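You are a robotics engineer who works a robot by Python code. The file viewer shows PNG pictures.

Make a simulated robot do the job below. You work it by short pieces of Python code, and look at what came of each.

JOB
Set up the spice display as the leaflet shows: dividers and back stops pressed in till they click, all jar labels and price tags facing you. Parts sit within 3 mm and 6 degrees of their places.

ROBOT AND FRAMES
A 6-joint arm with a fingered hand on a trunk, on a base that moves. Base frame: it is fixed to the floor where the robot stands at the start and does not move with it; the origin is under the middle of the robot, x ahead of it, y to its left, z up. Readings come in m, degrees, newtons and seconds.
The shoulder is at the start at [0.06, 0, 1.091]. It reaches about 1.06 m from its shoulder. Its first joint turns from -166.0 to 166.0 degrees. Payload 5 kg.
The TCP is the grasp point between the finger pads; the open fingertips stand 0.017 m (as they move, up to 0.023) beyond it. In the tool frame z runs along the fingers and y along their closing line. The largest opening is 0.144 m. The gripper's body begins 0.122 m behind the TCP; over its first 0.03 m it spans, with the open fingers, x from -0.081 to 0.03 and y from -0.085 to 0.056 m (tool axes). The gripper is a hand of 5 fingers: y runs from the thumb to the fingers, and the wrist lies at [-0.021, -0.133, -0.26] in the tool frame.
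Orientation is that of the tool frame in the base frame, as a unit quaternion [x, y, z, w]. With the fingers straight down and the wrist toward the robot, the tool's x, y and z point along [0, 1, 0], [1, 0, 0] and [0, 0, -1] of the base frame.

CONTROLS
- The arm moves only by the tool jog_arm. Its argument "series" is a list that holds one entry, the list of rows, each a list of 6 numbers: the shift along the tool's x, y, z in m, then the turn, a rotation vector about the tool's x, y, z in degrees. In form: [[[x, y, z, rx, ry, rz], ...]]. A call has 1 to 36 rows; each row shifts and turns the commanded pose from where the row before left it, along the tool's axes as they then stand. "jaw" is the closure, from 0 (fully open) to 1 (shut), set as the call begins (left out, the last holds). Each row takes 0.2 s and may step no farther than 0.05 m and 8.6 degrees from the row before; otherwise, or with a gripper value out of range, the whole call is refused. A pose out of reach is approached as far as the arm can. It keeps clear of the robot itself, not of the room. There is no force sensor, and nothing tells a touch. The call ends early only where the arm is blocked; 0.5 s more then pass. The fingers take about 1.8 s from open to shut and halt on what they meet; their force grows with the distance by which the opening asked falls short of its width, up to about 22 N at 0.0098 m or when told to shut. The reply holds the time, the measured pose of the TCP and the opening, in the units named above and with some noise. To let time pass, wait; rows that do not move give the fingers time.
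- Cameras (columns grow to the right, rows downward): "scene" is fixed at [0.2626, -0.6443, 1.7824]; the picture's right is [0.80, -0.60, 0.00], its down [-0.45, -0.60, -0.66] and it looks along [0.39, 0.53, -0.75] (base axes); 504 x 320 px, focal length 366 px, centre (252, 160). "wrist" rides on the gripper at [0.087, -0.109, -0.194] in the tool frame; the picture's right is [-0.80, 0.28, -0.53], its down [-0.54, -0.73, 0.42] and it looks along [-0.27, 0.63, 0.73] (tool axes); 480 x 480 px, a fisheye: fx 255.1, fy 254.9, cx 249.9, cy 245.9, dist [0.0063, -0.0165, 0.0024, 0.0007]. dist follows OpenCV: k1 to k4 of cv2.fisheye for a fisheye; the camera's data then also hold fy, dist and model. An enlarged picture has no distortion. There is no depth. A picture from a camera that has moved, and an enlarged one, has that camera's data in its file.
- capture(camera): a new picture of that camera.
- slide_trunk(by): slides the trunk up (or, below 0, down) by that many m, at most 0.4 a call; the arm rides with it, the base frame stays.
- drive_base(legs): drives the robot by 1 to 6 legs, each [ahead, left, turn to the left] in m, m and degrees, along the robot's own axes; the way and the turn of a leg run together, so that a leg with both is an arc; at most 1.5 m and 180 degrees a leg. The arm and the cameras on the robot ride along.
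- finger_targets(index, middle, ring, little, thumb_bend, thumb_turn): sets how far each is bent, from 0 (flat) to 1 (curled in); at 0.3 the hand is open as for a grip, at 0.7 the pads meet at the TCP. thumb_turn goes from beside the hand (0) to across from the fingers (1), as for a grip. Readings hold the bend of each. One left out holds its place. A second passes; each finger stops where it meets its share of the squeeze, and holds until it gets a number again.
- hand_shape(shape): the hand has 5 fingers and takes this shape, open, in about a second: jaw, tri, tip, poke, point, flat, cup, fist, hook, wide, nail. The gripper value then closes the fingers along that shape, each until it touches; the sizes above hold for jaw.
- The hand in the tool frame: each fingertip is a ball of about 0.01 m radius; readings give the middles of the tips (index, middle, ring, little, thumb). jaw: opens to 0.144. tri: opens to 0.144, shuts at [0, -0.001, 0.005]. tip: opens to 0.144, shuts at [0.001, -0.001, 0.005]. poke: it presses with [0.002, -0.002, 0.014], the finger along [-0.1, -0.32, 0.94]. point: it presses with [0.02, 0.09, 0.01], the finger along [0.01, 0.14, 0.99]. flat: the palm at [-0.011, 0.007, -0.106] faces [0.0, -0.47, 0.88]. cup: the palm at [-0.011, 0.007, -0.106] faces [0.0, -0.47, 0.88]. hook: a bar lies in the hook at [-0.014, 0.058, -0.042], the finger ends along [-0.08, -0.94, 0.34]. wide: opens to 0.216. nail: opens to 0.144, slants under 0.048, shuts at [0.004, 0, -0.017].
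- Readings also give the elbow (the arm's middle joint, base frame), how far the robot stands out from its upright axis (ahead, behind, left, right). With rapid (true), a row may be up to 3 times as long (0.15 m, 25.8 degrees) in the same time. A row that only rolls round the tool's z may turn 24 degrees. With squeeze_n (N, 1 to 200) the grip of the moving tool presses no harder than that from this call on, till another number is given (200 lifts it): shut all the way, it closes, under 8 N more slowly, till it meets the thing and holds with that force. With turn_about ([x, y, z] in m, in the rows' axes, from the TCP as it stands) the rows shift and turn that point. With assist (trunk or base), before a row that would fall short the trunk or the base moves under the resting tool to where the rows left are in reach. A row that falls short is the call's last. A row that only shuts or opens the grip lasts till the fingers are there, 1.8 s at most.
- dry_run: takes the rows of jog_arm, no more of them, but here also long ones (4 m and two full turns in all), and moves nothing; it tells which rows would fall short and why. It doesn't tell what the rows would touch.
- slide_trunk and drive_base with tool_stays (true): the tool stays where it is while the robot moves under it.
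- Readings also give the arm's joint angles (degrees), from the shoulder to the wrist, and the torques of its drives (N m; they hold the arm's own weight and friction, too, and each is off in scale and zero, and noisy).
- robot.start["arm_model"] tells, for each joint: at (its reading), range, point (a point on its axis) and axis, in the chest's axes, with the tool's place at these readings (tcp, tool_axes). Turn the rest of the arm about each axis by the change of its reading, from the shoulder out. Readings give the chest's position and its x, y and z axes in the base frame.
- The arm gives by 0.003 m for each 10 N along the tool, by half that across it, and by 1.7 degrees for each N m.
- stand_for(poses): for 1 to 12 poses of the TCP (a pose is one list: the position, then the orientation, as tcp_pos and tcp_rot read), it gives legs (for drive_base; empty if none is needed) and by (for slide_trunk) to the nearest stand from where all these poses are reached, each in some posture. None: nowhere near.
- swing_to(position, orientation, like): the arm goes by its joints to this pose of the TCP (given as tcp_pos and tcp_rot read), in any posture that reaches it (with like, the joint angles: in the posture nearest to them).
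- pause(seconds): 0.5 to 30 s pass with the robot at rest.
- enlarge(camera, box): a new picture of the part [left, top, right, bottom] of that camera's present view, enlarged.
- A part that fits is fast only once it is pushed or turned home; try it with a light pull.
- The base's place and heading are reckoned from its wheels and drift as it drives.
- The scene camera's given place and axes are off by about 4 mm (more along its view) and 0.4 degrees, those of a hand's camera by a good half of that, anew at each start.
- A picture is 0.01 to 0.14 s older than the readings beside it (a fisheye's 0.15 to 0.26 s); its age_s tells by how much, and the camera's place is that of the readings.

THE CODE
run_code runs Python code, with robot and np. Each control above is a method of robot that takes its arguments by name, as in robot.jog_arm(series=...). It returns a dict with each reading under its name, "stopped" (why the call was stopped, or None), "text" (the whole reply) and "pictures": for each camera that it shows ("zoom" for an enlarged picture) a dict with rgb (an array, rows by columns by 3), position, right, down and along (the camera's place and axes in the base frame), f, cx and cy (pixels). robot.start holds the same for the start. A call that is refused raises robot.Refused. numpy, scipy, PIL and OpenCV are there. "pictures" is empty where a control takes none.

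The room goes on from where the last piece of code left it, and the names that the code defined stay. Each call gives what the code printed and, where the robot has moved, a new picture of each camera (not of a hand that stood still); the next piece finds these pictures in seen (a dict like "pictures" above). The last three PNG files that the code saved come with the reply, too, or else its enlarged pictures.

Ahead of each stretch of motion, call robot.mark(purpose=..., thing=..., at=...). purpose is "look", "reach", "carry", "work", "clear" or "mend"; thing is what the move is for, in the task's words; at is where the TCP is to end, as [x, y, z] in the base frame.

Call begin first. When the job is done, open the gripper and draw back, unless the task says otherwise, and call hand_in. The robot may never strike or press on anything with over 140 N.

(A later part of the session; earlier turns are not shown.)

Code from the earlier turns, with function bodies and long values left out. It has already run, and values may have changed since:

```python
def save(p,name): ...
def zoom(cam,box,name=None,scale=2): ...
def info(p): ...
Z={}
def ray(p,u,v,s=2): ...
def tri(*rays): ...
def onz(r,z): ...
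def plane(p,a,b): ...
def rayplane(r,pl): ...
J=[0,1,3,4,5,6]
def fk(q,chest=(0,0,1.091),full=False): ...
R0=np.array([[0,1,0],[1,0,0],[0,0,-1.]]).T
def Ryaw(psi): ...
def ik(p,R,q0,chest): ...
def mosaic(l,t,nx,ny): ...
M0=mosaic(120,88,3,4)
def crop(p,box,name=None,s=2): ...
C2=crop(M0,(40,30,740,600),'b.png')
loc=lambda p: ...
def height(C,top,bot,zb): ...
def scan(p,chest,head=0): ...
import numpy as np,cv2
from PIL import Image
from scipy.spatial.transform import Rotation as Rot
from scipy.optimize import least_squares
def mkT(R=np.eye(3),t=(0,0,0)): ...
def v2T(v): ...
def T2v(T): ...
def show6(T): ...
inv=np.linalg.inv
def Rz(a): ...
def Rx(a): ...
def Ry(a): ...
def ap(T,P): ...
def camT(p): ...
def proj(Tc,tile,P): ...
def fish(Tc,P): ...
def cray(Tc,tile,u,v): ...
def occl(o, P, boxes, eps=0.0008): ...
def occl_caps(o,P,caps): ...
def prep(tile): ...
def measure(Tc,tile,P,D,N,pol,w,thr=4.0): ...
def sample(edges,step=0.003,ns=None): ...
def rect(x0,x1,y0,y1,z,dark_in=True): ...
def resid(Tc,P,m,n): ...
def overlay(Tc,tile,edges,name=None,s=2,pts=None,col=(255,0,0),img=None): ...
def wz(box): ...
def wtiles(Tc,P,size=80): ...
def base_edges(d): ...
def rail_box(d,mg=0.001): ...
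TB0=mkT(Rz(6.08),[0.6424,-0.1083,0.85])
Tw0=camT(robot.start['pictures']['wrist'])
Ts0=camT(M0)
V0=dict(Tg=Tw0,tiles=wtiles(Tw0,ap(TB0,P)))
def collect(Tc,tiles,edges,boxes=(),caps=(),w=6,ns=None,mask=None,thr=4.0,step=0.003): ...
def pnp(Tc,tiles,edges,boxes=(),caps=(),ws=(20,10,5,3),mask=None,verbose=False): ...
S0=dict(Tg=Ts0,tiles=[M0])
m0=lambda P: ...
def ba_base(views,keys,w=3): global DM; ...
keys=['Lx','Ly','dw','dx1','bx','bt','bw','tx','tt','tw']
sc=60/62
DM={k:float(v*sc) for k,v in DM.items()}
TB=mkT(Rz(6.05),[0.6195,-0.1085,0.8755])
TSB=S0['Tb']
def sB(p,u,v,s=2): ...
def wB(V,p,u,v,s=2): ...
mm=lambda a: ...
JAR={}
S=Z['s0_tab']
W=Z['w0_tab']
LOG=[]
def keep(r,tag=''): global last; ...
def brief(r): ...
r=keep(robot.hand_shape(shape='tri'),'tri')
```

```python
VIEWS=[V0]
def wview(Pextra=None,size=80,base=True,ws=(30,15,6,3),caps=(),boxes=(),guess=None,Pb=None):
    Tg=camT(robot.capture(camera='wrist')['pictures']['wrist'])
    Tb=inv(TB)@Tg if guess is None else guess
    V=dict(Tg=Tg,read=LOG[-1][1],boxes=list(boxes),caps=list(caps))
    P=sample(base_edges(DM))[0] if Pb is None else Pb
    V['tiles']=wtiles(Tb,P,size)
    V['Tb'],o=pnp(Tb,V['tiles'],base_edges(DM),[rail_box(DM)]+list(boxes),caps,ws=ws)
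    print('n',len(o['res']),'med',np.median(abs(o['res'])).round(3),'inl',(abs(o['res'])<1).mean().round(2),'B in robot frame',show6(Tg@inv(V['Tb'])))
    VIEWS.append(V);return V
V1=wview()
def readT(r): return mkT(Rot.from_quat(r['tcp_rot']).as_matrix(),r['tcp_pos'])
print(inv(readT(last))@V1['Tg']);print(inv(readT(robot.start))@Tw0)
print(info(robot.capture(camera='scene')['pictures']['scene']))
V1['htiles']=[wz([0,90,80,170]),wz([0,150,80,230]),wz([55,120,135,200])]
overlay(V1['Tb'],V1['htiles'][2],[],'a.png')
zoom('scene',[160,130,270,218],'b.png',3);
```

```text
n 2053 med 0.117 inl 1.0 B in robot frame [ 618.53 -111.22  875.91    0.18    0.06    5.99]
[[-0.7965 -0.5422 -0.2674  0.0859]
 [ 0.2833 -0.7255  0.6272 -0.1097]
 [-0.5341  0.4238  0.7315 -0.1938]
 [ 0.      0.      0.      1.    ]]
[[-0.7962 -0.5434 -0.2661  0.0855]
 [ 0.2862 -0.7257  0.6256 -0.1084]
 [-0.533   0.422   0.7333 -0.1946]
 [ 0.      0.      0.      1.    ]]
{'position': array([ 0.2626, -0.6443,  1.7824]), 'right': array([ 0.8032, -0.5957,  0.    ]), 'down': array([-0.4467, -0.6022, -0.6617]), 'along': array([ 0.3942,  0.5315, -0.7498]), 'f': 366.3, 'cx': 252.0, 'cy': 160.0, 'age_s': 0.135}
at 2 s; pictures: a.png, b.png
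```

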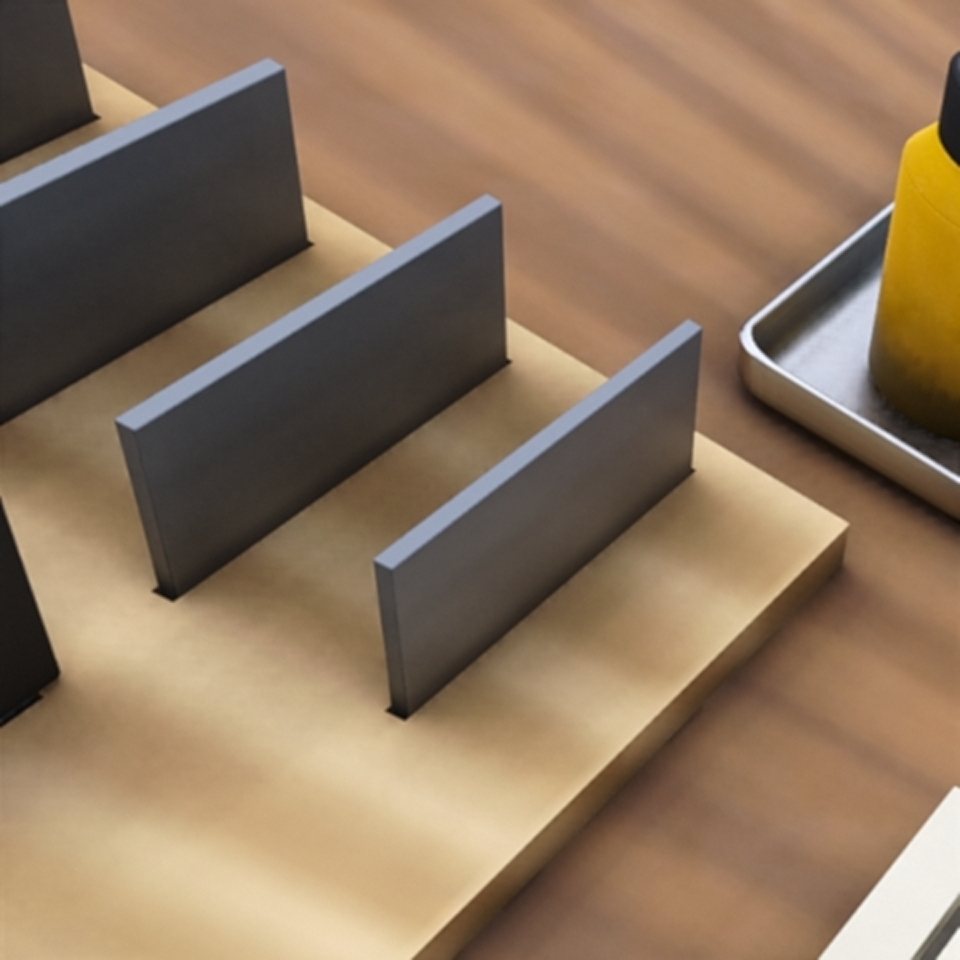

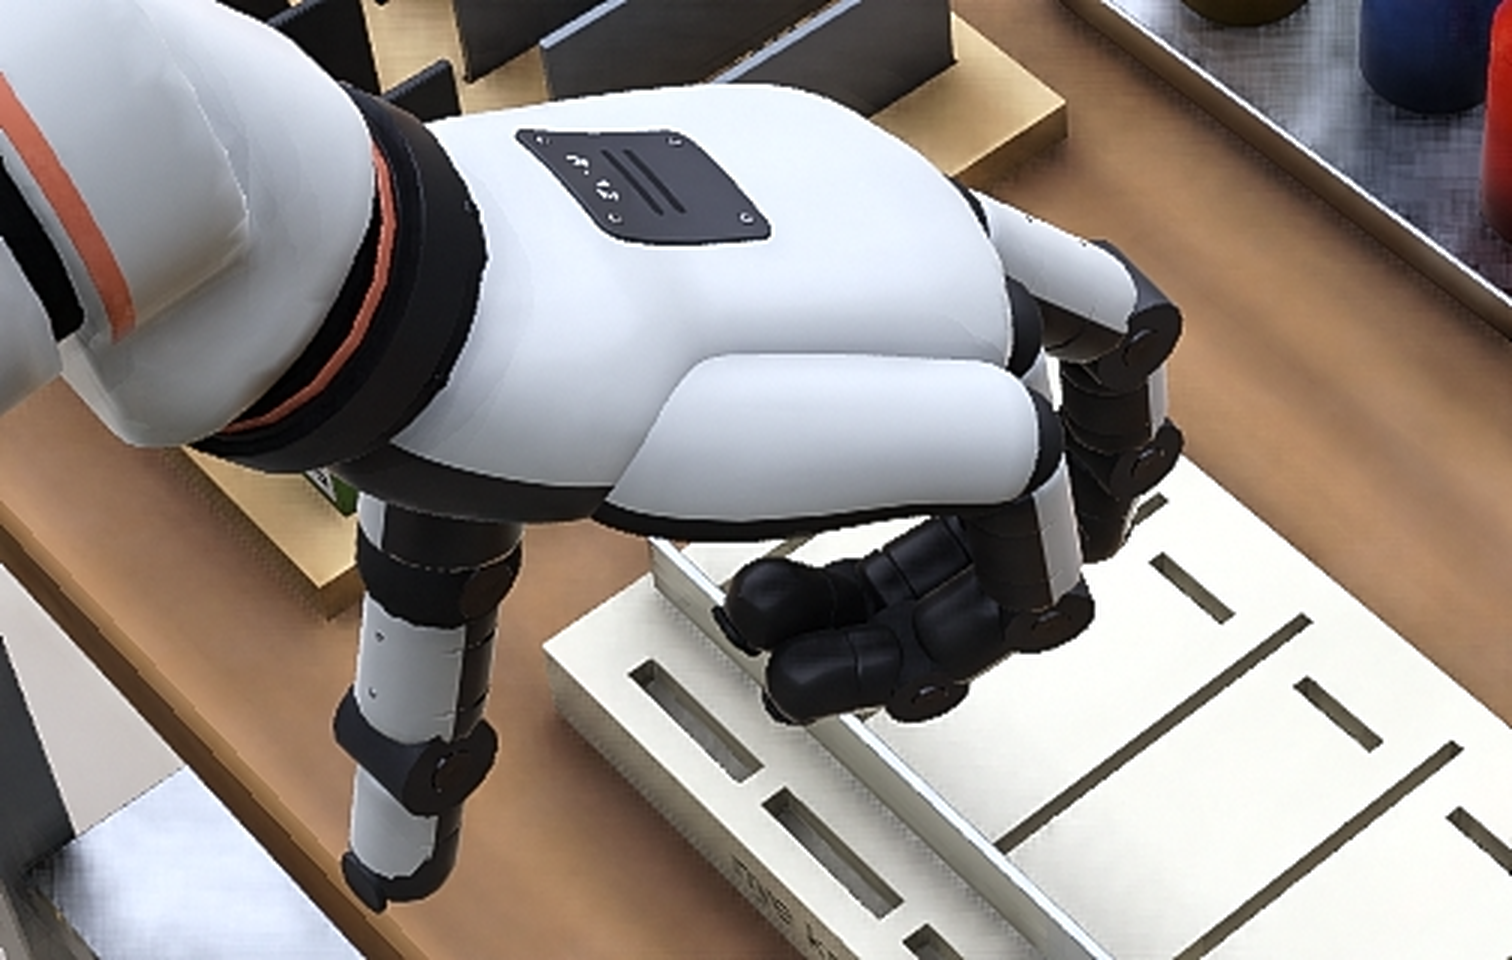

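```python
src='''
def box_edges(lo,hi,o,which='all',skip=()):
    """edges of a box seen from o (box frame). Returns list and keys; N points inward in the picture for silhouettes"""
    lo=np.array(lo,float);hi=np.array(hi,float);b=[lo,hi];E=[];K=[]
    front=lambda ax,s:(o[ax]>hi[ax]) if s else (o[ax]<lo[ax])
    for ax in range(3):
        a1,a2=[k for k in range(3) if k!=ax]
        for s1 in (0,1):
            for s2 in (0,1):
                nf=int(front(a1,s1))+int(front(a2,s2))
                if nf==0 or (which=='sil' and nf==2) or (ax,s1,s2) in skip: continue
                K.append((ax,s1,s2,nf))
    return K
def edges_from(K,lo,hi,pol=0):
    b=[np.array(lo,float),np.array(hi,float)];E=[]
    for ax,s1,s2,nf in K:
        a1,a2=[k for k in range(3) if k!=ax]
        p=np.zeros(3);p[a1]=b[s1][a1];p[a2]=b[s2][a2];q=p.copy();p[ax]=b[0][ax];q[ax]=b[1][ax]
        n=np.zeros(3);n[a1]=1-2*s1;n[a2]=1-2*s2
        E.append((p,q,n/np.sqrt(2),pol if nf==1 else 0))
    return E
def fit_box(T,dims,views,free,freed=(),ws=(5,3,2),which='all',boxes=(),mask=None,prior=None,pol=0,verbose=True,skip=(),thr=3.0):
    """box frame: origin at the middle of the top face; dims=(L,t,h). views: (Tc,tiles,caps)"""
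    dims=np.array(dims,float);Tin=T.copy()
    lh=lambda d:((-d[0]/2,-d[1]/2,-d[2]),(d[0]/2,d[1]/2,0))
    free=list(free);freed=list(freed)
    for w in ws:
        obs=[]
        for Tc,tiles,caps in views:
            Tl=inv(T)@Tc;K=box_edges(*lh(dims),Tl[:3,3],which,skip)
            bx=[(inv(T)@b[0],b[1],b[2]) for b in boxes];cp=[(ap(inv(T),a),ap(inv(T),b),r) for a,b,r in caps]
            o=collect(Tl,tiles,edges_from(K,*lh(dims),pol),bx,cp,w,mask=mask,step=0.002,thr=thr);o['K']=K;o['Tc']=Tc;obs.append(o)
        def un(x):
            v=np.zeros(6);v[free]=x[:len(free)];d=dims.copy();d[freed]+=x[len(free):];return T@v2T(v),d
        def f(x,pr=True):
            Tn,d=un(x);r=[]
            for o in obs:
                P=sample(edges_from(o['K'],*lh(d)),ns=o['ns'])[0][o['i']]
                r.append(resid(inv(Tn)@o['Tc'],P,o['m'],o['n'])*o['f'])
            if not pr: return r
            r.append(x*20)
            return np.concatenate(r)
        s=least_squares(f,np.zeros(len(free)+len(freed)),loss='cauchy',f_scale=max(0.5,w/5),x_scale=1e-3)
        rr=f(s.x,False);T,dims=un(s.x)
    if verbose: print('   fit',[(len(r),float(np.median(abs(r)).round(2)) if len(r) else None,float((abs(r)<1).mean().round(2)) if len(r) else None) for r in rr],show6(T),(dims*1000).round(2))
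    return T,dims,obs
def draw_box(Tc,tile,T,dims,name=None,s=2,img=None,obs=None,col=(255,0,0)):
    lo,hi=(-dims[0]/2,-dims[1]/2,-dims[2]),(dims[0]/2,dims[1]/2,0);Tl=inv(T)@Tc
    return overlay(Tl,tile,edges_from(box_edges(lo,hi,Tl[:3,3]),lo,hi),name,s,img=img,pts=None if obs is None else obs['m'],col=col)
def asbox(T,d,mg=0.0): return (T,(-d[0]/2-mg,-d[1]/2-mg,-d[2]),(d[0]/2+mg,d[1]/2+mg,mg))
'''
open('/workdir/lib.py','a').write(src);exec(src)
ends={'d1':((526,234),(846,60)),'d2':((621,317),(944,137)),'d3':((722,402),(1048,216)),'d4':((826,492),(1155,299)),'d5':((936,587),(1266,384)),
'b1':((291,314),(419,246)),'b2':((387,400),(515,331)),'b3':((486,492),(617,421)),'b4':((589,589),(721,511)),
'tY':((205,537),(112,449)),'tB':((329,659),(234,567)),'tR':((461,788),(361,692)),'tG':((600,928),(496,824))}
# triangulate the nearest divider from the new wrist tile
W=V1['htiles'][2]
for s,w in [((936,587),(383,564)),((1266,384),(694,325)),((826,492),(125,423)),((1155,299),(493,199)),((953,716),(405,714)),((1402,556),(849,524))]:
    x,e=tri(sB(C2,*s),wB(V1,W,*w));print(mm(x),e)
```

```text
[ 36.3 250.6  36.8] [0.0001, 0.0001]
[155.6 250.6  36.7] [0.0001, 0.0001]
[ 35.7 300.3  38. ] [0.0001, 0.0001]
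[155.3 300.5  36.9] [0.0001, 0.0001]
[ 33.7 247.7 -11.2] [0.0002, 0.0002]
[170.1 210.2 -13.8] [0.0002, 0.0002]
at 2 s; pictures: none, as the robot has not moved
```

```python
PART={}
zt_={'d':0.037,'b':0.054,'t':0.018};dm_={'d':(0.120,0.004,0.048),'b':(0.044,0.005,0.062),'t':(0.050,0.008,0.030)}
for n,(a,b) in ends.items():
    A=onz(sB(C2,*a),zt_[n[0]]);B_=onz(sB(C2,*b),zt_[n[0]]);d=B_-A
    PART[n]=[mkT(Rz(np.degrees(np.arctan2(d[1],d[0]))),(A+B_)/2),np.array(dm_[n[0]])]
views=[(TSB,[M0],()),(V0['Tb'],V0['htiles'],()),(V1['Tb'],V1['htiles'],())]
for n in PART:
    print(n,show6(PART[n][0]))
    others=[asbox(*PART[k],0.0005) for k in PART if k!=n]
    T,d,obs=fit_box(*PART[n],views,free=range(6),freed=(0,1),boxes=others,skip=[(0,0,0),(0,1,0),(1,0,0),(1,1,0)],ws=(5,4,3,2))
    PART[n]=[T,d]
Cc=crop(M0,(40,30,740,600));im=None
for n in PART: im=draw_box(TSB,Cc,*PART[n],'a.png',img=im)
```

```text
d1 [ 95.68 450.64  37.     0.     0.     0.06]
   fit [(195, 0.27, 0.99), (355, 0.08, 0.98), (206, 0.16, 0.98)] [ 94.26 448.91  36.86   1.17  -0.93  -1.13] [120.32   0.02  48.  ]
d2 [ 95.37 400.81  37.     0.     0.    -0.1 ]
   fit [(178, 0.2, 0.98), (446, 0.12, 0.93), (351, 0.18, 0.93)] [ 94.74 399.71  38.12   0.19  -0.03  -0.07] [119.24   3.95  48.  ]
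d3 [ 95.82 350.9   37.     0.     0.    -0.33]
   fit [(187, 0.15, 0.99), (533, 0.16, 0.92), (478, 0.15, 0.94)] [ 94.69 349.57  38.31   0.09   0.13   0.12] [119.54   3.86  48.  ]
d4 [ 95.73 300.74  37.     0.     0.    -0.45]
   fit [(190, 0.13, 0.99), (546, 0.2, 0.88), (519, 0.15, 0.92)] [ 94.64 299.64  38.29   0.     0.06   0.04] [119.5    3.81  48.  ]
d5 [ 95.82 250.44  37.     0.     0.    -0.01]
   fit [(188, 0.08, 0.98), (572, 0.14, 0.88), (410, 0.15, 0.99)] [ 94.67 249.67  38.29  -0.16   0.15   0.11] [119.6    3.83  48.  ]
b1 [-19.86 449.32  54.     0.     0.    -0.38]
   fit [(134, 0.16, 0.97), (264, 0.13, 0.96), (135, 0.15, 0.97)] [-19.58 450.81  54.22  -1.33   0.54   0.15] [46.59  0.03 62.  ]
b2 [-19.68 399.72  54.     0.     0.    -0.87]
   fit [(136, 0.16, 0.98), (267, 0.29, 0.96), (220, 0.2, 0.98)] [-19.73 400.93  54.29  -1.23   0.15  -0.07] [46.9   0.03 62.  ]
b3 [-19.83 349.29  54.     0.     0.    -1.7 ]
   fit [(136, 0.21, 0.99), (288, 0.22, 0.97), (264, 0.21, 0.95)] [-19.98 350.2   55.2   -0.62   0.08  -0.65] [46.68  0.04 62.  ]
b4 [-19.92 299.49  54.     0.     0.     0.06]
   fit [(126, 0.17, 0.86), (390, 0.22, 0.82), (196, 0.12, 0.99)] [-19.92 299.97  53.41  -0.57   0.6    0.61] [44.82  3.67 62.  ]
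tY [-94.92 449.68  18.     0.     0.    90.83]
   fit [(93, 0.17, 0.91), (202, 0.13, 0.83), (38, 0.2, 0.84)] [-94.91 450.22  17.7    0.73  -0.01  89.83] [49.35  7.95 30.  ]
tB [-94.74 384.09  18.     0.     0.    90.32]
   fit [(96, 0.26, 0.81), (206, 0.14, 0.78), (48, 0.23, 0.83)] [-94.75 384.41  17.48   0.24   2.59  88.9 ] [50.79  7.86 30.  ]
tR [-94.71 318.36  18.     0.     0.    90.53]
   fit [(93, 0.18, 0.81), (164, 0.19, 0.88), (97, 0.15, 0.94)] [-94.91 317.59  17.9   -0.12   0.02  89.74] [48.14  7.72 30.  ]
tG [-94.99 252.    18.     0.     0.    89.58]
   fit [(100, 0.14, 0.85), (164, 0.15, 0.89), (90, 0.1, 0.96)] [-94.94 252.04  18.     0.14   0.71  89.77] [49.66  7.76 30.  ]
at 2 s; pictures: a.png
```

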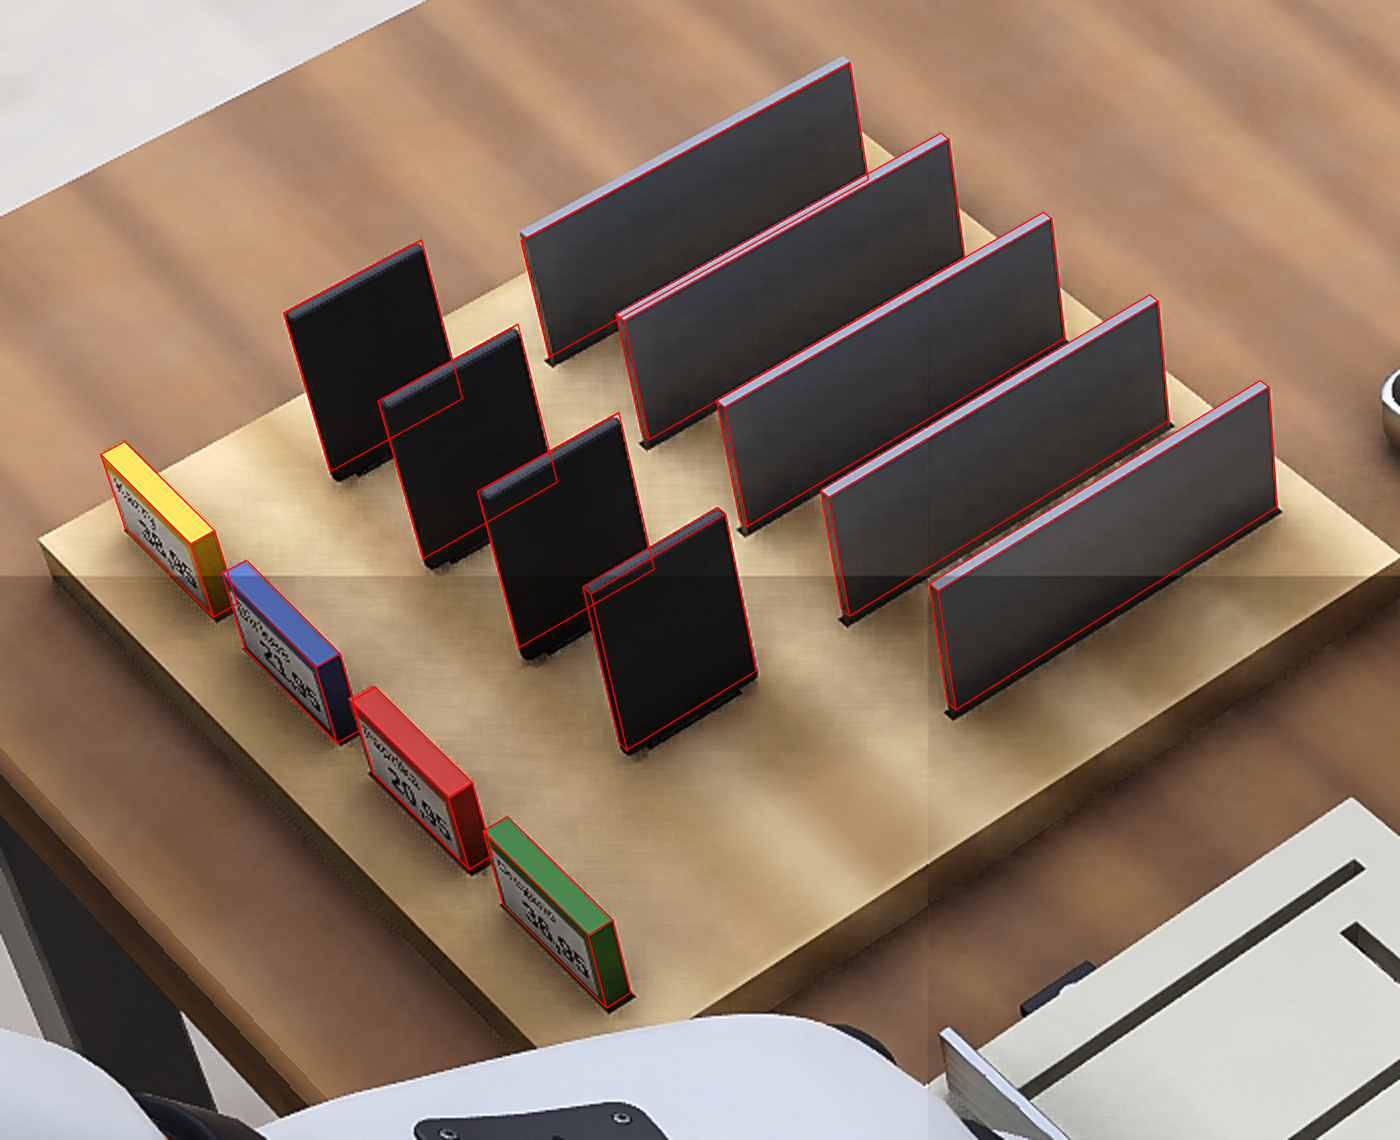

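```python
for i in range(5): PART['d%d'%(i+1)]=[mkT(np.eye(3),[0.0947,0.4497-0.05*i,0.0383]),np.array([0.1197,0.004,0.050])]
for i in range(4): PART['b%d'%(i+1)]=[mkT(np.eye(3),[-0.0199,0.4498-0.05*i,0.0536]),np.array([0.0445,0.0048,0.064])]
for i,n in enumerate(['tY','tB','tR','tG']): PART[n]=[mkT(Rz(90),[-0.0949,0.450-0.066*i,0.018]),np.array([0.050,0.008,0.030])]
src='''
from scipy.spatial.transform import Slerp
def dense(Ts,blend):
    # polyline of poses with rounded corners
    def lerp(A,B,s):
        v=Rot.from_matrix(A[:3,:3].T@B[:3,:3]).as_rotvec()
        return mkT(A[:3,:3]@Rot.from_rotvec(v*s).as_matrix(),A[:3,3]*(1-s)+B[:3,3]*s)
    out=[];start=Ts[0]
    for i in range(1,len(Ts)):
        if i<len(Ts)-1:
            b=blend[i-1] if hasattr(blend,'__len__') else blend
            b1,b2=b if hasattr(b,'__len__') else (b,b)
            L1=np.linalg.norm(Ts[i][:3,3]-Ts[i-1][:3,3]);L2=np.linalg.norm(Ts[i+1][:3,3]-Ts[i][:3,3])
            A=lerp(Ts[i],Ts[i-1],min(0.5,b1/max(L1,1e-6)));C=lerp(Ts[i],Ts[i+1],min(0.5,b2/max(L2,1e-6)))
            out+=[lerp(start,A,s) for s in np.linspace(0,1,60,endpoint=False)]
            out+=[lerp(lerp(A,Ts[i],s),lerp(Ts[i],C,s),s) for s in np.linspace(0,1,40,endpoint=False)]
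            start=C
        else: out+=[lerp(start,Ts[i],s) for s in np.linspace(0,1,60)]
    return out,lerp
def plan(Ts,blend=0.03,v=0.042,w=8.0,v0=0.012,v1=0.008,acc=0.012):
    D,lerp=dense(Ts,blend)
    dl=np.array([np.linalg.norm(b[:3,3]-a[:3,3]) for a,b in zip(D,D[1:])])
    da=np.array([np.degrees(Rot.from_matrix(a[:3,:3].T@b[:3,:3]).magnitude()) for a,b in zip(D,D[1:])])
    ds=np.maximum(np.maximum(dl,da/w*v),1e-9);s=np.r_[0,np.cumsum(ds)];sm=(s[1:]+s[:-1])/2
    sp=np.minimum(v,np.minimum(np.sqrt(v0**2*0.5+2*acc*sm*0.7),np.sqrt(v1**2*0.5+2*acc*(s[-1]-sm)*0.5)))
    t=np.r_[0,np.cumsum(ds/sp)];n=max(1,int(np.ceil(t[-1]-1e-6)));out=[]
    for tt in np.linspace(0,t[-1],n+1)[1:]:
        i=min(len(D)-2,np.searchsorted(t,tt)-1);out.append(lerp(D[i],D[i+1],min(1,(tt-t[i])/(t[i+1]-t[i]))))
    out[-1]=Ts[-1];return out
def torows(T,Ts):
    rows=[]
    for N in Ts:
        v=T2v(inv(T)@N);rows.append([float(x) for x in np.r_[v[:3],np.degrees(v[3:])]]);T=N
    return rows
'''
open('/workdir/lib.py','a').write(src);exec(src)
TC=mkT(Rz(0.07)@R0,[0.4942,-0.1700,1.0865])     # tracked commanded pose
TB=mkT(Rz(6.03),[0.6185,-0.1108,0.8757])
CHEST=np.array([0.1005,0.059,1.0905])
def inB(p,psi=0,R=None): return TB@mkT(Ryaw(psi) if R is None else R,p)
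def qnow(): return np.array(last['joint angles'])[J]
def jointpath(Ts,q=None,chest=None,pr=True):
    q=qnow() if q is None else q;Q=[q];E=[]
    for T in Ts:
        q,e=ik(T[:3,3],T[:3,:3],q,CHEST if chest is None else chest);Q.append(q);E.append(e)
    Q=np.array(Q)
    if pr: print('rows',len(Ts),'end',Q[-1].round(0),'max step',abs(np.diff(Q,axis=0)).max(0).round(0),'min|j5|',abs(Q[:,4]).min().round(0),'elbow',Q[:,2].min().round(0),Q[:,2].max().round(0),'err',round(max(E),4))
    return Q
def run(Ts,tag='',**kw):
    global TC
    for k in range(0,len(Ts),36):
        part=Ts[k:k+36]
        r=robot.jog_arm(series=[torows(TC,part)],**kw);TC=part[-1].copy();r['TC']=TC.copy();keep(r,tag)
        d=inv(TC)@readT(r)
        print(tag,'t',r['t'],'stopped',r['stopped'],'read-cmd(tool)',show6(d),'w',r['width'],'q',np.array(r['joint angles'])[J],'chest z',r['chest position'][2])
        if r['stopped']: print(r['text']);raise RuntimeError('stopped')
    return r
Th=inB([0.0947,0.2497,0.0383+0.032],-90)
Ts=plan([TC,inB([0.085,0.225,0.15],-90),Th],blend=0.06)
Q=jointpath(Ts);print(Q.round(0))
print(robot.dry_run(series=[torows(TC,Ts)])['text'])
```

```text
rows 17 end [-24.  23. 101. -62.  87.  99.] max step [10.  7.  7. 18.  8. 30.] min|j5| 40.0 elbow 100.0 135.0 err 0.0
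[[ 52. -20. 128.  20.  62. -86.]
 [ 49. -21. 129.  19.  59. -80.]
 [ 45. -23. 131.  17.  54. -71.]
 [ 39. -25. 133.  13.  48. -56.]
 [ 31. -26. 134.   3.  42. -33.]
 [ 21. -26. 135. -15.  40.  -3.]
 [ 12. -24. 135. -33.  42.  25.]
 [  3. -20. 132. -46.  49.  45.]
 [ -4. -15. 129. -55.  57.  60.]
 [-10.  -9. 124. -60.  66.  70.]
 [-15.  -2. 119. -62.  74.  77.]
 [-18.   4. 112. -64.  82.  83.]
 [-20.  11. 106. -64.  88.  87.]
 [-22.  16. 101. -64.  92.  91.]
 [-23.  19. 100. -63.  91.  94.]
 [-23.  21. 101. -63.  89.  96.]
 [-24.  22. 101. -62.  88.  98.]
 [-24.  23. 101. -62.  87.  99.]]
would fall short: row 3, 4, 5, 6, 7, 8, 9, 10, 11, 12, 13, 14, 15, 16, 17 (row 3: the arm would meet the robot's body; short by 0.004 m and 1.0 degrees; another posture of the arm reaches the last pose; with assist the robot looks for a place from which the rows are in reach)
fingertips at the last pose, as now bent (base frame): [[0.706, 0.067, 0.942], [0.682, 0.063, 0.941], [0.649, 0.153, 1.022], [0.633, 0.153, 1.028], [0.678, 0.229, 0.944]]
at 2 s; pictures: scene, wrist
```

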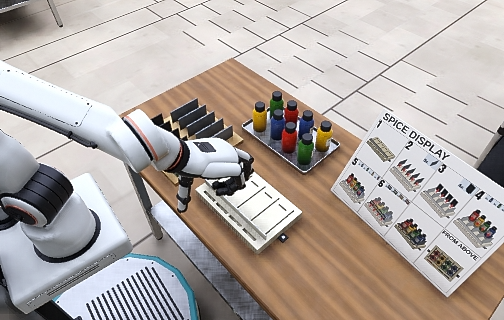

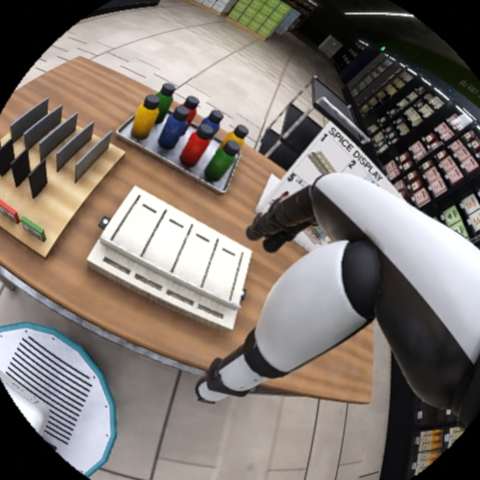

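```python
Ts=plan([TC,mkT(Ryaw(-18),[0.61,-0.08,1.06]),inB([0.09,0.24,0.14],-90),Th],blend=[0.07,0.05])
Q=jointpath(Ts);print(Q.round(0))
print(robot.dry_run(series=[torows(TC,Ts)])['text'])
```

```text
rows 17 end [-24.  23. 101. -62.  87.  99.] max step [10.  5.  6. 20.  9. 30.] min|j5| 36.0 elbow 100.0 130.0 err 0.0
[[ 52. -20. 128.  20.  62. -86.]
 [ 49. -20. 128.  19.  59. -81.]
 [ 44. -20. 129.  18.  54. -73.]
 [ 38. -20. 130.  16.  48. -60.]
 [ 30. -19. 130.   8.  41. -41.]
 [ 20. -18. 130.  -8.  36. -11.]
 [ 11. -16. 129. -28.  37.  19.]
 [  4. -13. 128. -43.  43.  41.]
 [ -3. -10. 125. -52.  51.  57.]
 [ -9.  -5. 122. -58.  60.  68.]
 [-14.  -0. 117. -61.  69.  75.]
 [-18.   5. 112. -63.  77.  81.]
 [-20.  10. 107. -64.  85.  86.]
 [-22.  15. 102. -64.  90.  90.]
 [-23.  19. 100. -63.  92.  93.]
 [-24.  21. 100. -63.  90.  96.]
 [-24.  22. 100. -62.  88.  98.]
 [-24.  23. 101. -62.  87.  99.]]
every row is in reach
fingertips at the last pose, as now bent (base frame): [[0.706, 0.067, 0.941], [0.682, 0.064, 0.94], [0.649, 0.153, 1.021], [0.633, 0.153, 1.027], [0.678, 0.229, 0.943]]
at 2 s; pictures: scene, wrist
```

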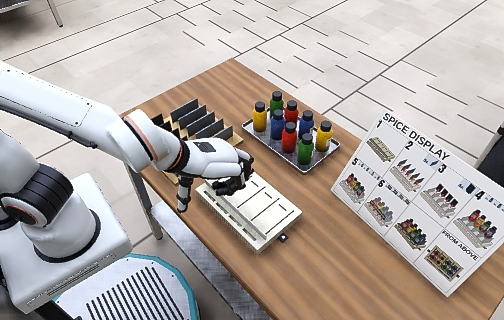

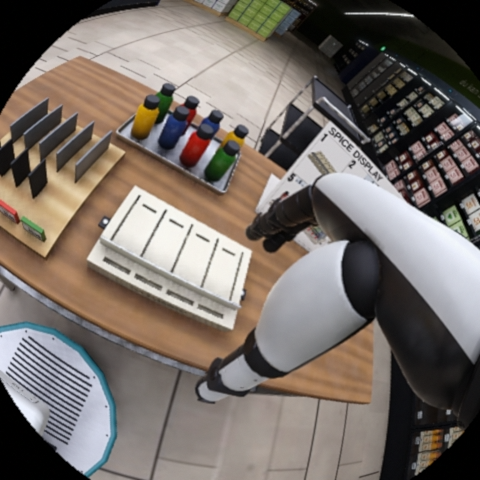

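```python
V1['TC']=TC.copy()
robot.mark(purpose='reach',thing='first divider',at=list(inB([0.0947,0.2497,0.029])[:3,3]))
r=run(Ts,'hover d5',jaw=0.86);print(r['text'])
```

```text
hover d5 t 7.2 stopped None read-cmd(tool) [-0.51  1.52 -0.6  -0.12  0.11  0.07] w 0.019 q [-24.   22.5 101.3 -62.2  86.9  99. ] chest z 1.0917
t: 7.2
tcp_pos: [0.6861, 0.1459, 0.9466]
tcp_rot: [0.999, 0.052, 0.001, 0.001]
width: 0.019
shape: tri
bend: [0.65, 0.65, 0.95, 0.96, 0.65, 1.0]
fingertips: [[0.0117, 0.0185, 0.0054], [-0.0121, 0.0207, 0.006], [-0.0359, -0.0096, -0.078], [-0.0521, -0.0113, -0.0878], [-0.0004, -0.0208, 0.0039]]
joint angles: [-24.0, 22.5, 0.0, 101.3, -62.2, 86.9, 99.0]
joint torques: [-0.49, -23.61, -0.12, -13.95, -2.03, 0.27, -0.25]
elbow: [0.3131, 0.1276, 1.4054]
joints allow a turn about the tool's z of: [130.0, -80.0]
trunk travel left (down, up): [-0.5, 0.09]
robot x, y, heading: [0.0993, 0.0597, -0.4]
stands out: [0.676, 0.319, 0.319, 0.319]
chest position: [0.1016, 0.0602, 1.0917]
chest axes: [[1.0, -0.0013, -0.001], [0.0013, 1.0, -0.0009], [0.001, 0.0009, 1.0]]
at 7 s; pictures: scene, wrist
```

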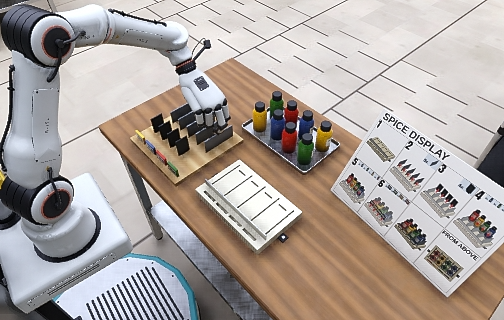

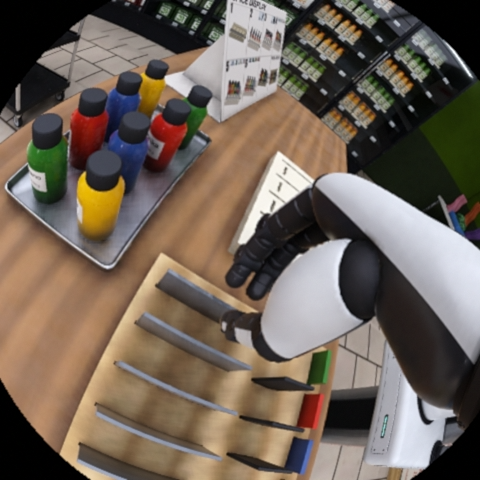

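```python
XC=inv(V1['TC'])@TB@V1['Tb']   # hand-eye guess
def handcaps(Tt,r=None,rad=0.016):
    """rough capsules of the hand, in the frame that Tt is given in"""
    ft=np.array((last if r is None else r)['fingertips']);C=[]
    for k in (0,1):
        tip=ft[k];mid=np.array([tip[0],max(tip[1]+0.022,0.045),-0.045]);kn=np.array([tip[0],0.04,-0.10])
        C+=[(tip,mid,rad),(mid,kn,rad+0.004)]
    tip=ft[4];mid=np.array([0,min(tip[1]-0.018,-0.03),-0.035])
    C+=[(tip,mid,rad),(mid,np.array([0,-0.05,-0.085]),0.026),(np.array([0,-0.05,-0.085]),np.array([-0.01,-0.06,-0.16]),0.035),
        (np.array([-0.01,0.03,-0.11]),np.array([-0.01,-0.09,-0.2]),0.035),(np.array([-0.05,0.02,-0.10]),np.array([-0.04,-0.09,-0.2]),0.035),
        (ft[2],np.array([-0.04,0.035,-0.05]),0.018),(ft[3],np.array([-0.06,0.03,-0.06]),0.018)]
    return [(ap(Tt,a),ap(Tt,b),r_) for a,b,r_ in C]
def part_edges(Tc,names):
    E=[]
    for n in names:
        T,d=PART[n];lo,hi=(-d[0]/2,-d[1]/2,-d[2]),(d[0]/2,d[1]/2,0)
        for a,b,nn,p in edges_from(box_edges(lo,hi,(inv(T)@Tc)[:3,3],'all',[(0,0,0),(0,1,0),(1,0,0),(1,1,0)]),lo,hi):
            E.append((ap(T,a),ap(T,b),T[:3,:3]@nn,p))
    return E
Tg=camT(robot.capture(camera='wrist')['pictures']['wrist']);Tb=inv(TB)@TC@XC
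caps=handcaps(inv(TB)@TC)
names=['d2','d3','d4','d5']
E=base_edges(DM)+part_edges(Tb,names);P=sample(E)[0];P=P[~occl_caps(Tb[:3,3],P,caps)]
V2=dict(Tg=Tg,TC=TC.copy(),read=LOG[-1][1],tiles=wtiles(Tb,P),caps=caps)
V2['jtiles']=[wz([10,105,90,205]),wz([50,140,150,250]),wz([60,75,150,165]),wz([130,85,220,175]),wz([95,50,185,140])]
print(len(V2['tiles']))
big=wz([130,140,350,360]);overlay(Tb,big,E,'a.png')
M1=mosaic(180,150,2,2);overlay(TSB,M1,base_edges(DM),'b.png',1)
S=zoom('scene',[170,85,254,155],'c.png')
```

```text
10
at 7 s; pictures: a.png, b.png, c.png
```

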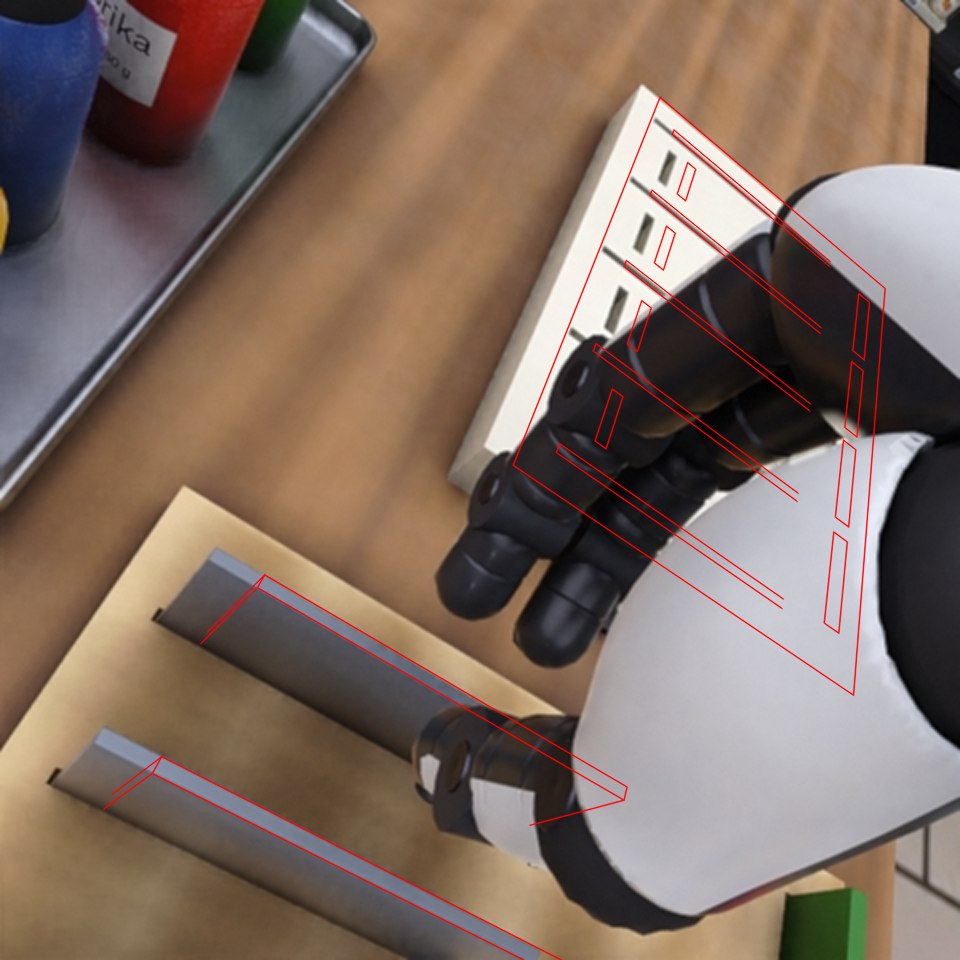

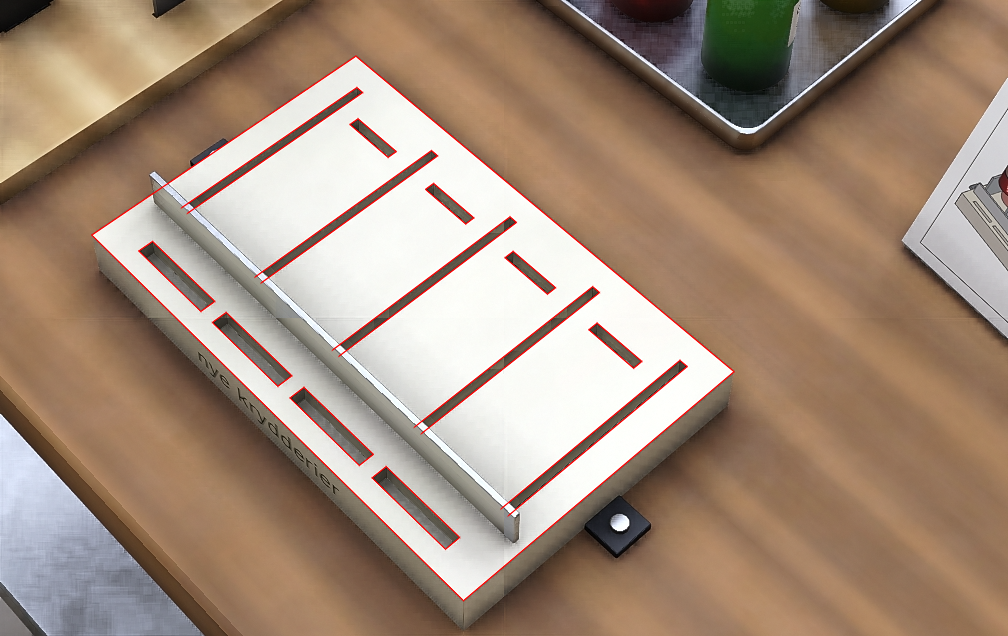

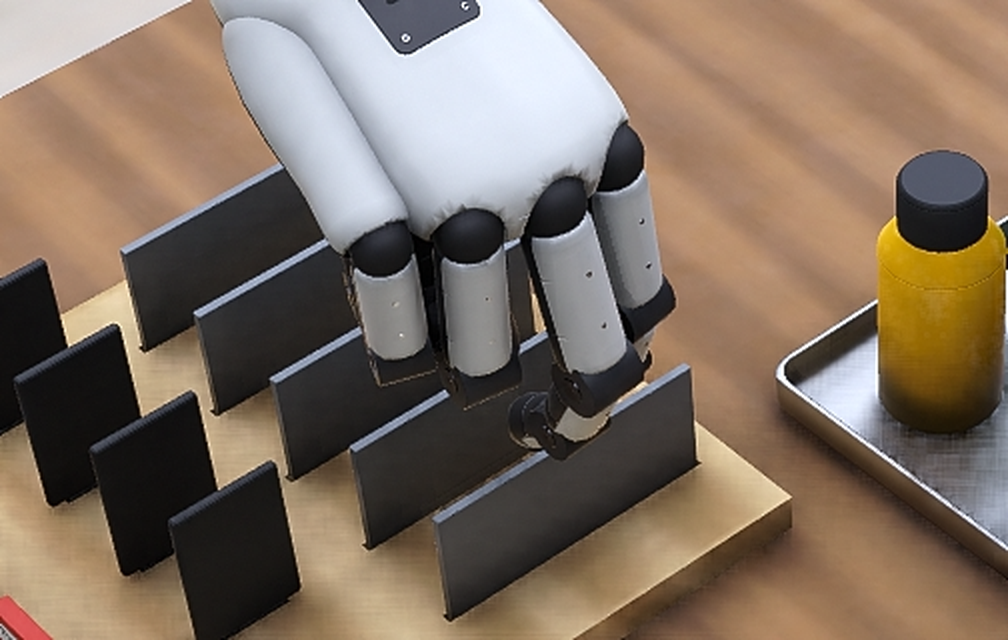

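```python
def pnp_pts(Tc,tile,P,uv,s=2):
    P=np.array(P);uv=np.array(uv)/s
    o=least_squares(lambda v:(proj(v2T(v)@Tc,tile,P)-uv).ravel(),np.zeros(6),x_scale=1e-3)
    print('pts res',o.fun.round(1));return v2T(o.x)@Tc
Tb2=pnp_pts(Tb,big,[(0.09,-0.14,0),(0.09,0.14,0),(0.1546,0.2477,0.0383),(0.1546,0.2977,0.0383),(0.1701,0.2102,-0.0138),(0.0754,-0.12,0),(0.0754,0,0)],[(643,84),(484,448),(216,547),(105,727),(183,485),(654,121),(604,249)])
Tb2,o=pnp(Tb2,V2['tiles']+[big],base_edges(DM)+part_edges(Tb2,names),[rail_box(DM)]+[asbox(*PART[n]) for n in names],handcaps(Tb2@inv(XC)),ws=(8,5,3),verbose=True)
V2['Tb']=Tb2;VIEWS.append(V2)
print('pred',show6(Tb),'\nfit ',show6(Tb2));print('B in robot frame',show6(Tg@inv(Tb2)))
print('given hand-eye',inv(TC)@Tg)
overlay(Tb2,big,E,'a.png');
```

```text
pts res [-0.1  0.5 -0.3 -0.4  0.7 -0.  -0.1 -0.2 -0.6  0.6  0.7 -0.5 -0.3  0. ]
8 1660 0.377 0.78
5 1662 0.348 0.77
3 1654 0.304 0.81
pred [ 182.96  359.73  263.82   36.1  -142.57   46.06] 
fit  [ 167.69  360.7   264.57   36.23 -142.72   46.41]
B in robot frame [ 632.1  -110.39  874.95    0.13    0.05    6.01]
given hand-eye [[-0.7967 -0.5425 -0.2663  0.0869]
 [ 0.2835 -0.7246  0.6282 -0.1093]
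 [-0.5337  0.425   0.7311 -0.1942]
 [ 0.      0.      0.      1.    ]]
at 7 s; pictures: a.png
```

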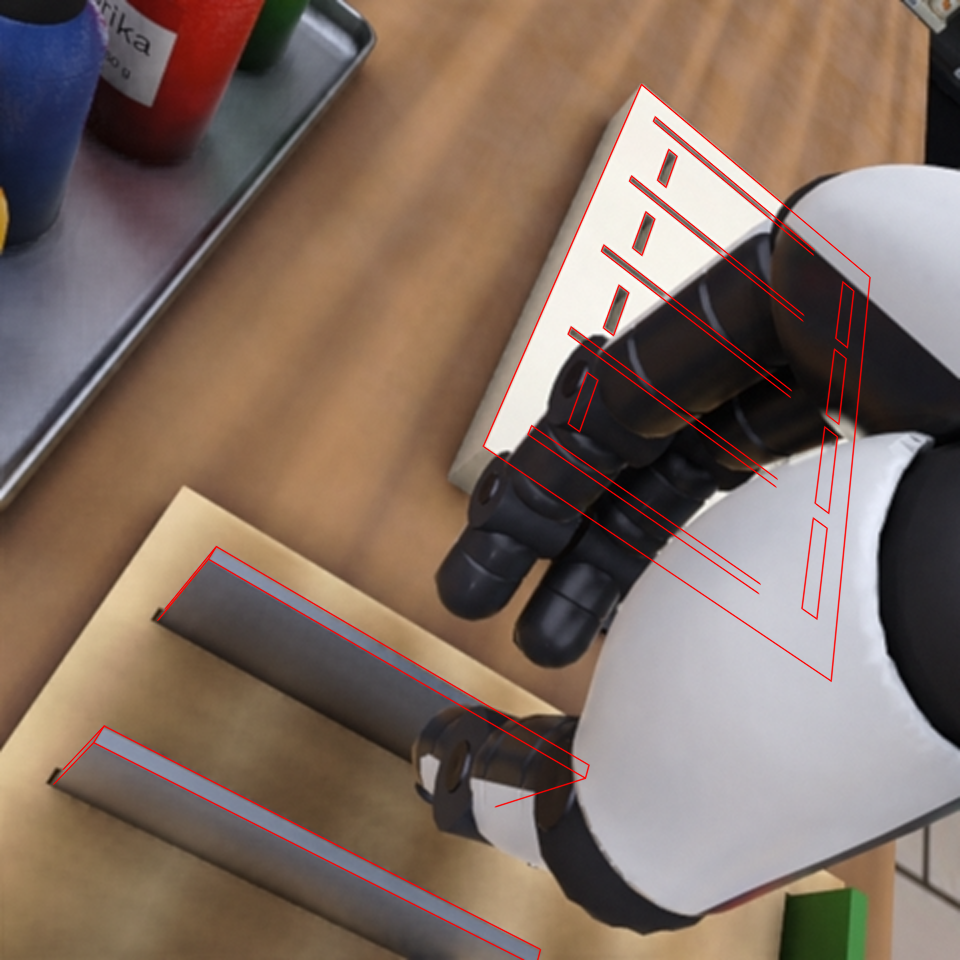

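```python
print('fk-read',show6(inv(readT(last))@fk(qnow(),last['chest position'])))
XG=mkT(Rot.from_matrix([(inv(v['TC'])@v['Tg'])[:3,:3] for v in (V1,V2)]).mean().as_matrix(),[0.0868,-0.1092,-0.194])
def draw_tips(Tc,tile,ft,name=None,s=2,img=None,col=(255,0,0),rad=0.01):
    im=cv2.resize(tile['rgb'],None,fx=s,fy=s,interpolation=cv2.INTER_CUBIC) if img is None else img
    for c in ft:
        d=c-Tc[:3,3];d/=np.linalg.norm(d);a=np.cross(d,[0.3,0.1,1]);a/=np.linalg.norm(a);b=np.cross(d,a)
        pts=[c+rad*(a*np.cos(t)+b*np.sin(t)) for t in np.linspace(0,6.2832,41)]
        overlay(Tc,tile,list(zip(pts,pts[1:])),img=im,s=s,col=col)
    if name: Image.fromarray(im).save(name)
    return im
def gam(tile,g=0.55):
    t={k:v for k,v in tile.items() if k!='g'};t['rgb']=(255*(tile['rgb']/255.)**g).astype(np.uint8);return t
ft=np.array(last['fingertips'])
tz=wz([205,250,295,345]);V2['ftile']=tz
draw_tips(XG,gam(tz),ft[[0,1,4]],'a.png')
Tt=V2['Tb']@inv(XG);print('tool in B by wrist cam',show6(Tt))
draw_tips(TSB,gam(S),ap(Tt,ft),'b.png');
```

```text
fk-read [-0.76 -1.12 -1.46  0.05 -0.02 -0.12]
tool in B by wrist cam [ 81.36 250.77  70.77 179.84   0.2    0.1 ]
at 7 s; pictures: a.png, b.png
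```

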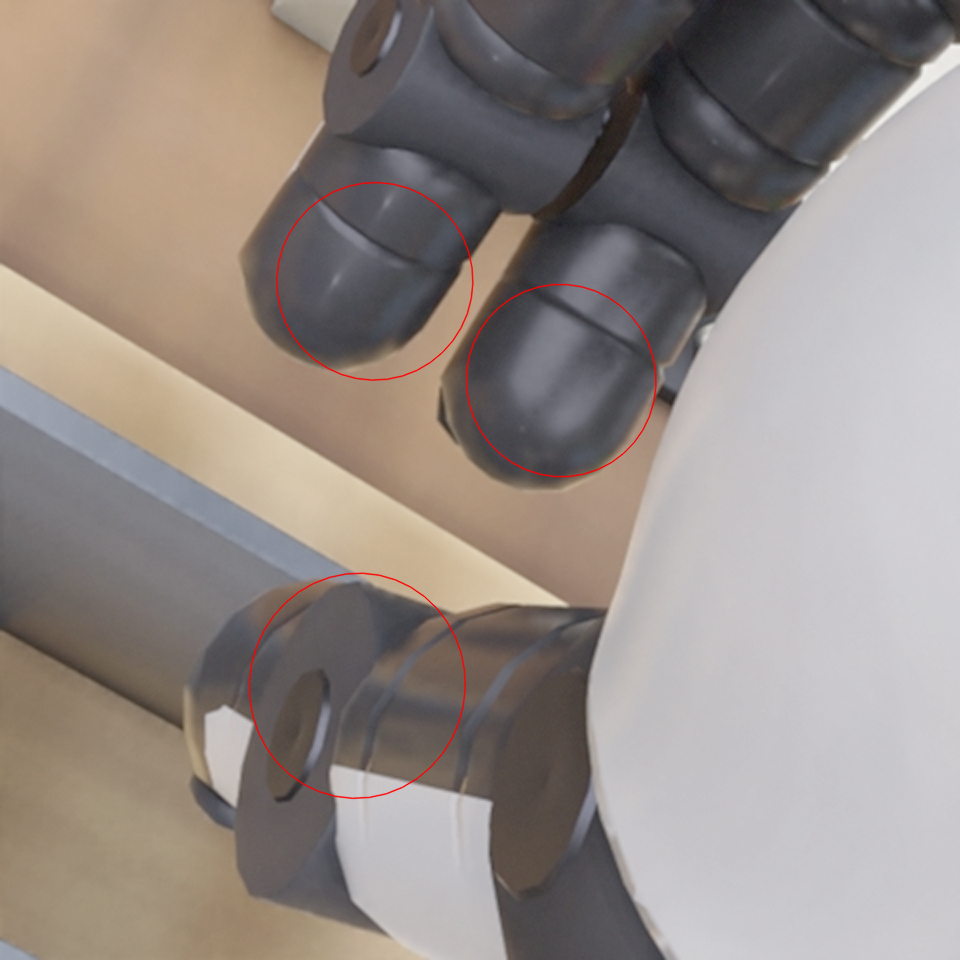

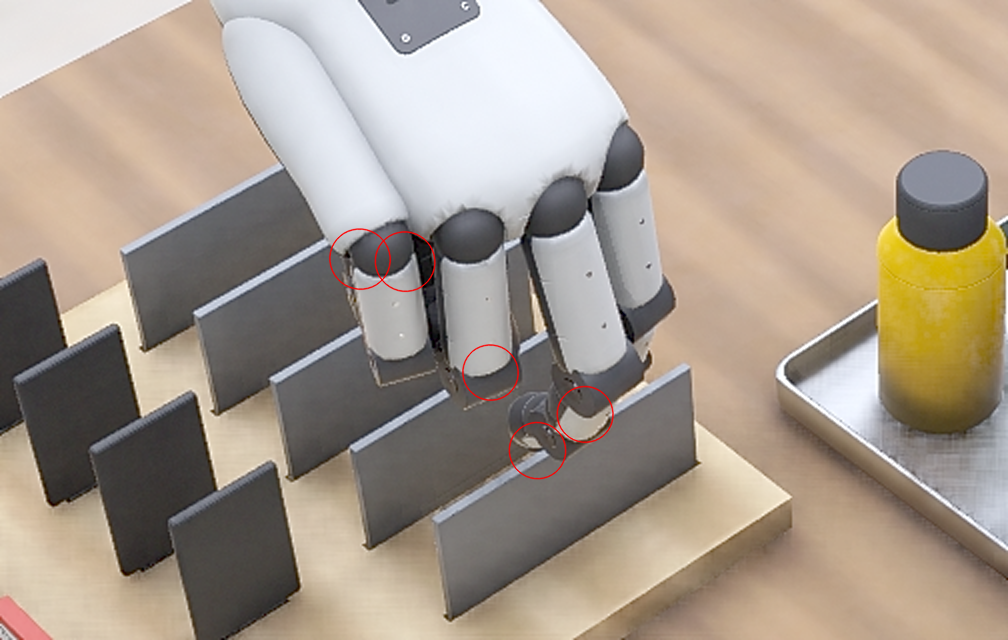

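```python
x,e=tri(sB(S,536,421),wB(V2,tz,545,385));print('middle tip in B',mm(x),e,' in tool (given mount)',mm(ap(inv(Tt),x)),'reading',mm(ft[1]))
TIPOBS=[('w',V2,tz,(545,385),ft[1],0.001),('w',V2,tz,(345,270),ft[0],0.0015),('s',V2,S,(536,421),ft[1],0.001)]
def calib(views,pr=True):
    global XC,TB
    def un(x): return XG@v2T(x[:6]),TB@v2T(x[6:12])
    def f(x,parts=False):
        X,B=un(x);r=[];L=[]
        for v in views:
            d=T2v(inv(v['TC'])@B@v['Tb']@inv(X));L.append(d);r.append(d/np.array([.0007]*3+[.002]*3))
        for k,v,t,uv,tip,sg in TIPOBS:
            p=ap(v['Tb']@inv(X),tip);o,d=cray(v['Tb'] if k=='w' else TSB,t,uv[0]/2,uv[1]/2)
            r.append(np.cross(p-o,d)/sg)
        r.append(x[:6]/np.array([.003,.003,.01,.005,.005,.005]));r.append(B[2,:2]/0.003)
        return L if parts else np.concatenate(r)
    s=least_squares(f,np.zeros(12),x_scale=1e-3);L=f(s.x,True);XC,TB=un(s.x)
    if pr:
        print('X',mm(XC[:3,3]),'dX',show6(v2T(s.x[:6])),'TB',show6(TB))
        for d in L[-12:]: print('  ',show6(v2T(d)))
calib([V1,V2])
Tt=V2['Tb']@inv(XC);print('tool in B',show6(Tt))
draw_tips(XC,gam(tz),ft[[0,1,4]],'a.png')
draw_tips(TSB,gam(S),ap(Tt,ft),'b.png');
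```

```text
middle tip in B [ 74.3 236.2  71.8] [0.0, 0.0]  in tool (given mount) [-7.1 14.6 -1. ] reading [-12.1  20.7   6. ]
X [  82.1 -102.6 -186.7] dX [ 1.74  0.85 10.69 -0.12  0.14  0.12] TB [ 625.79 -116.96  868.16    0.1     0.07    5.77]
   [ 0.04  0.23  0.41  0.05 -0.06  0.11]
   [-0.23  0.01 -0.41 -0.05  0.06 -0.08]
tool in B [ 86.61 257.11  77.91 179.85   0.53   0.19]
at 7 s; pictures: a.png, b.png
```

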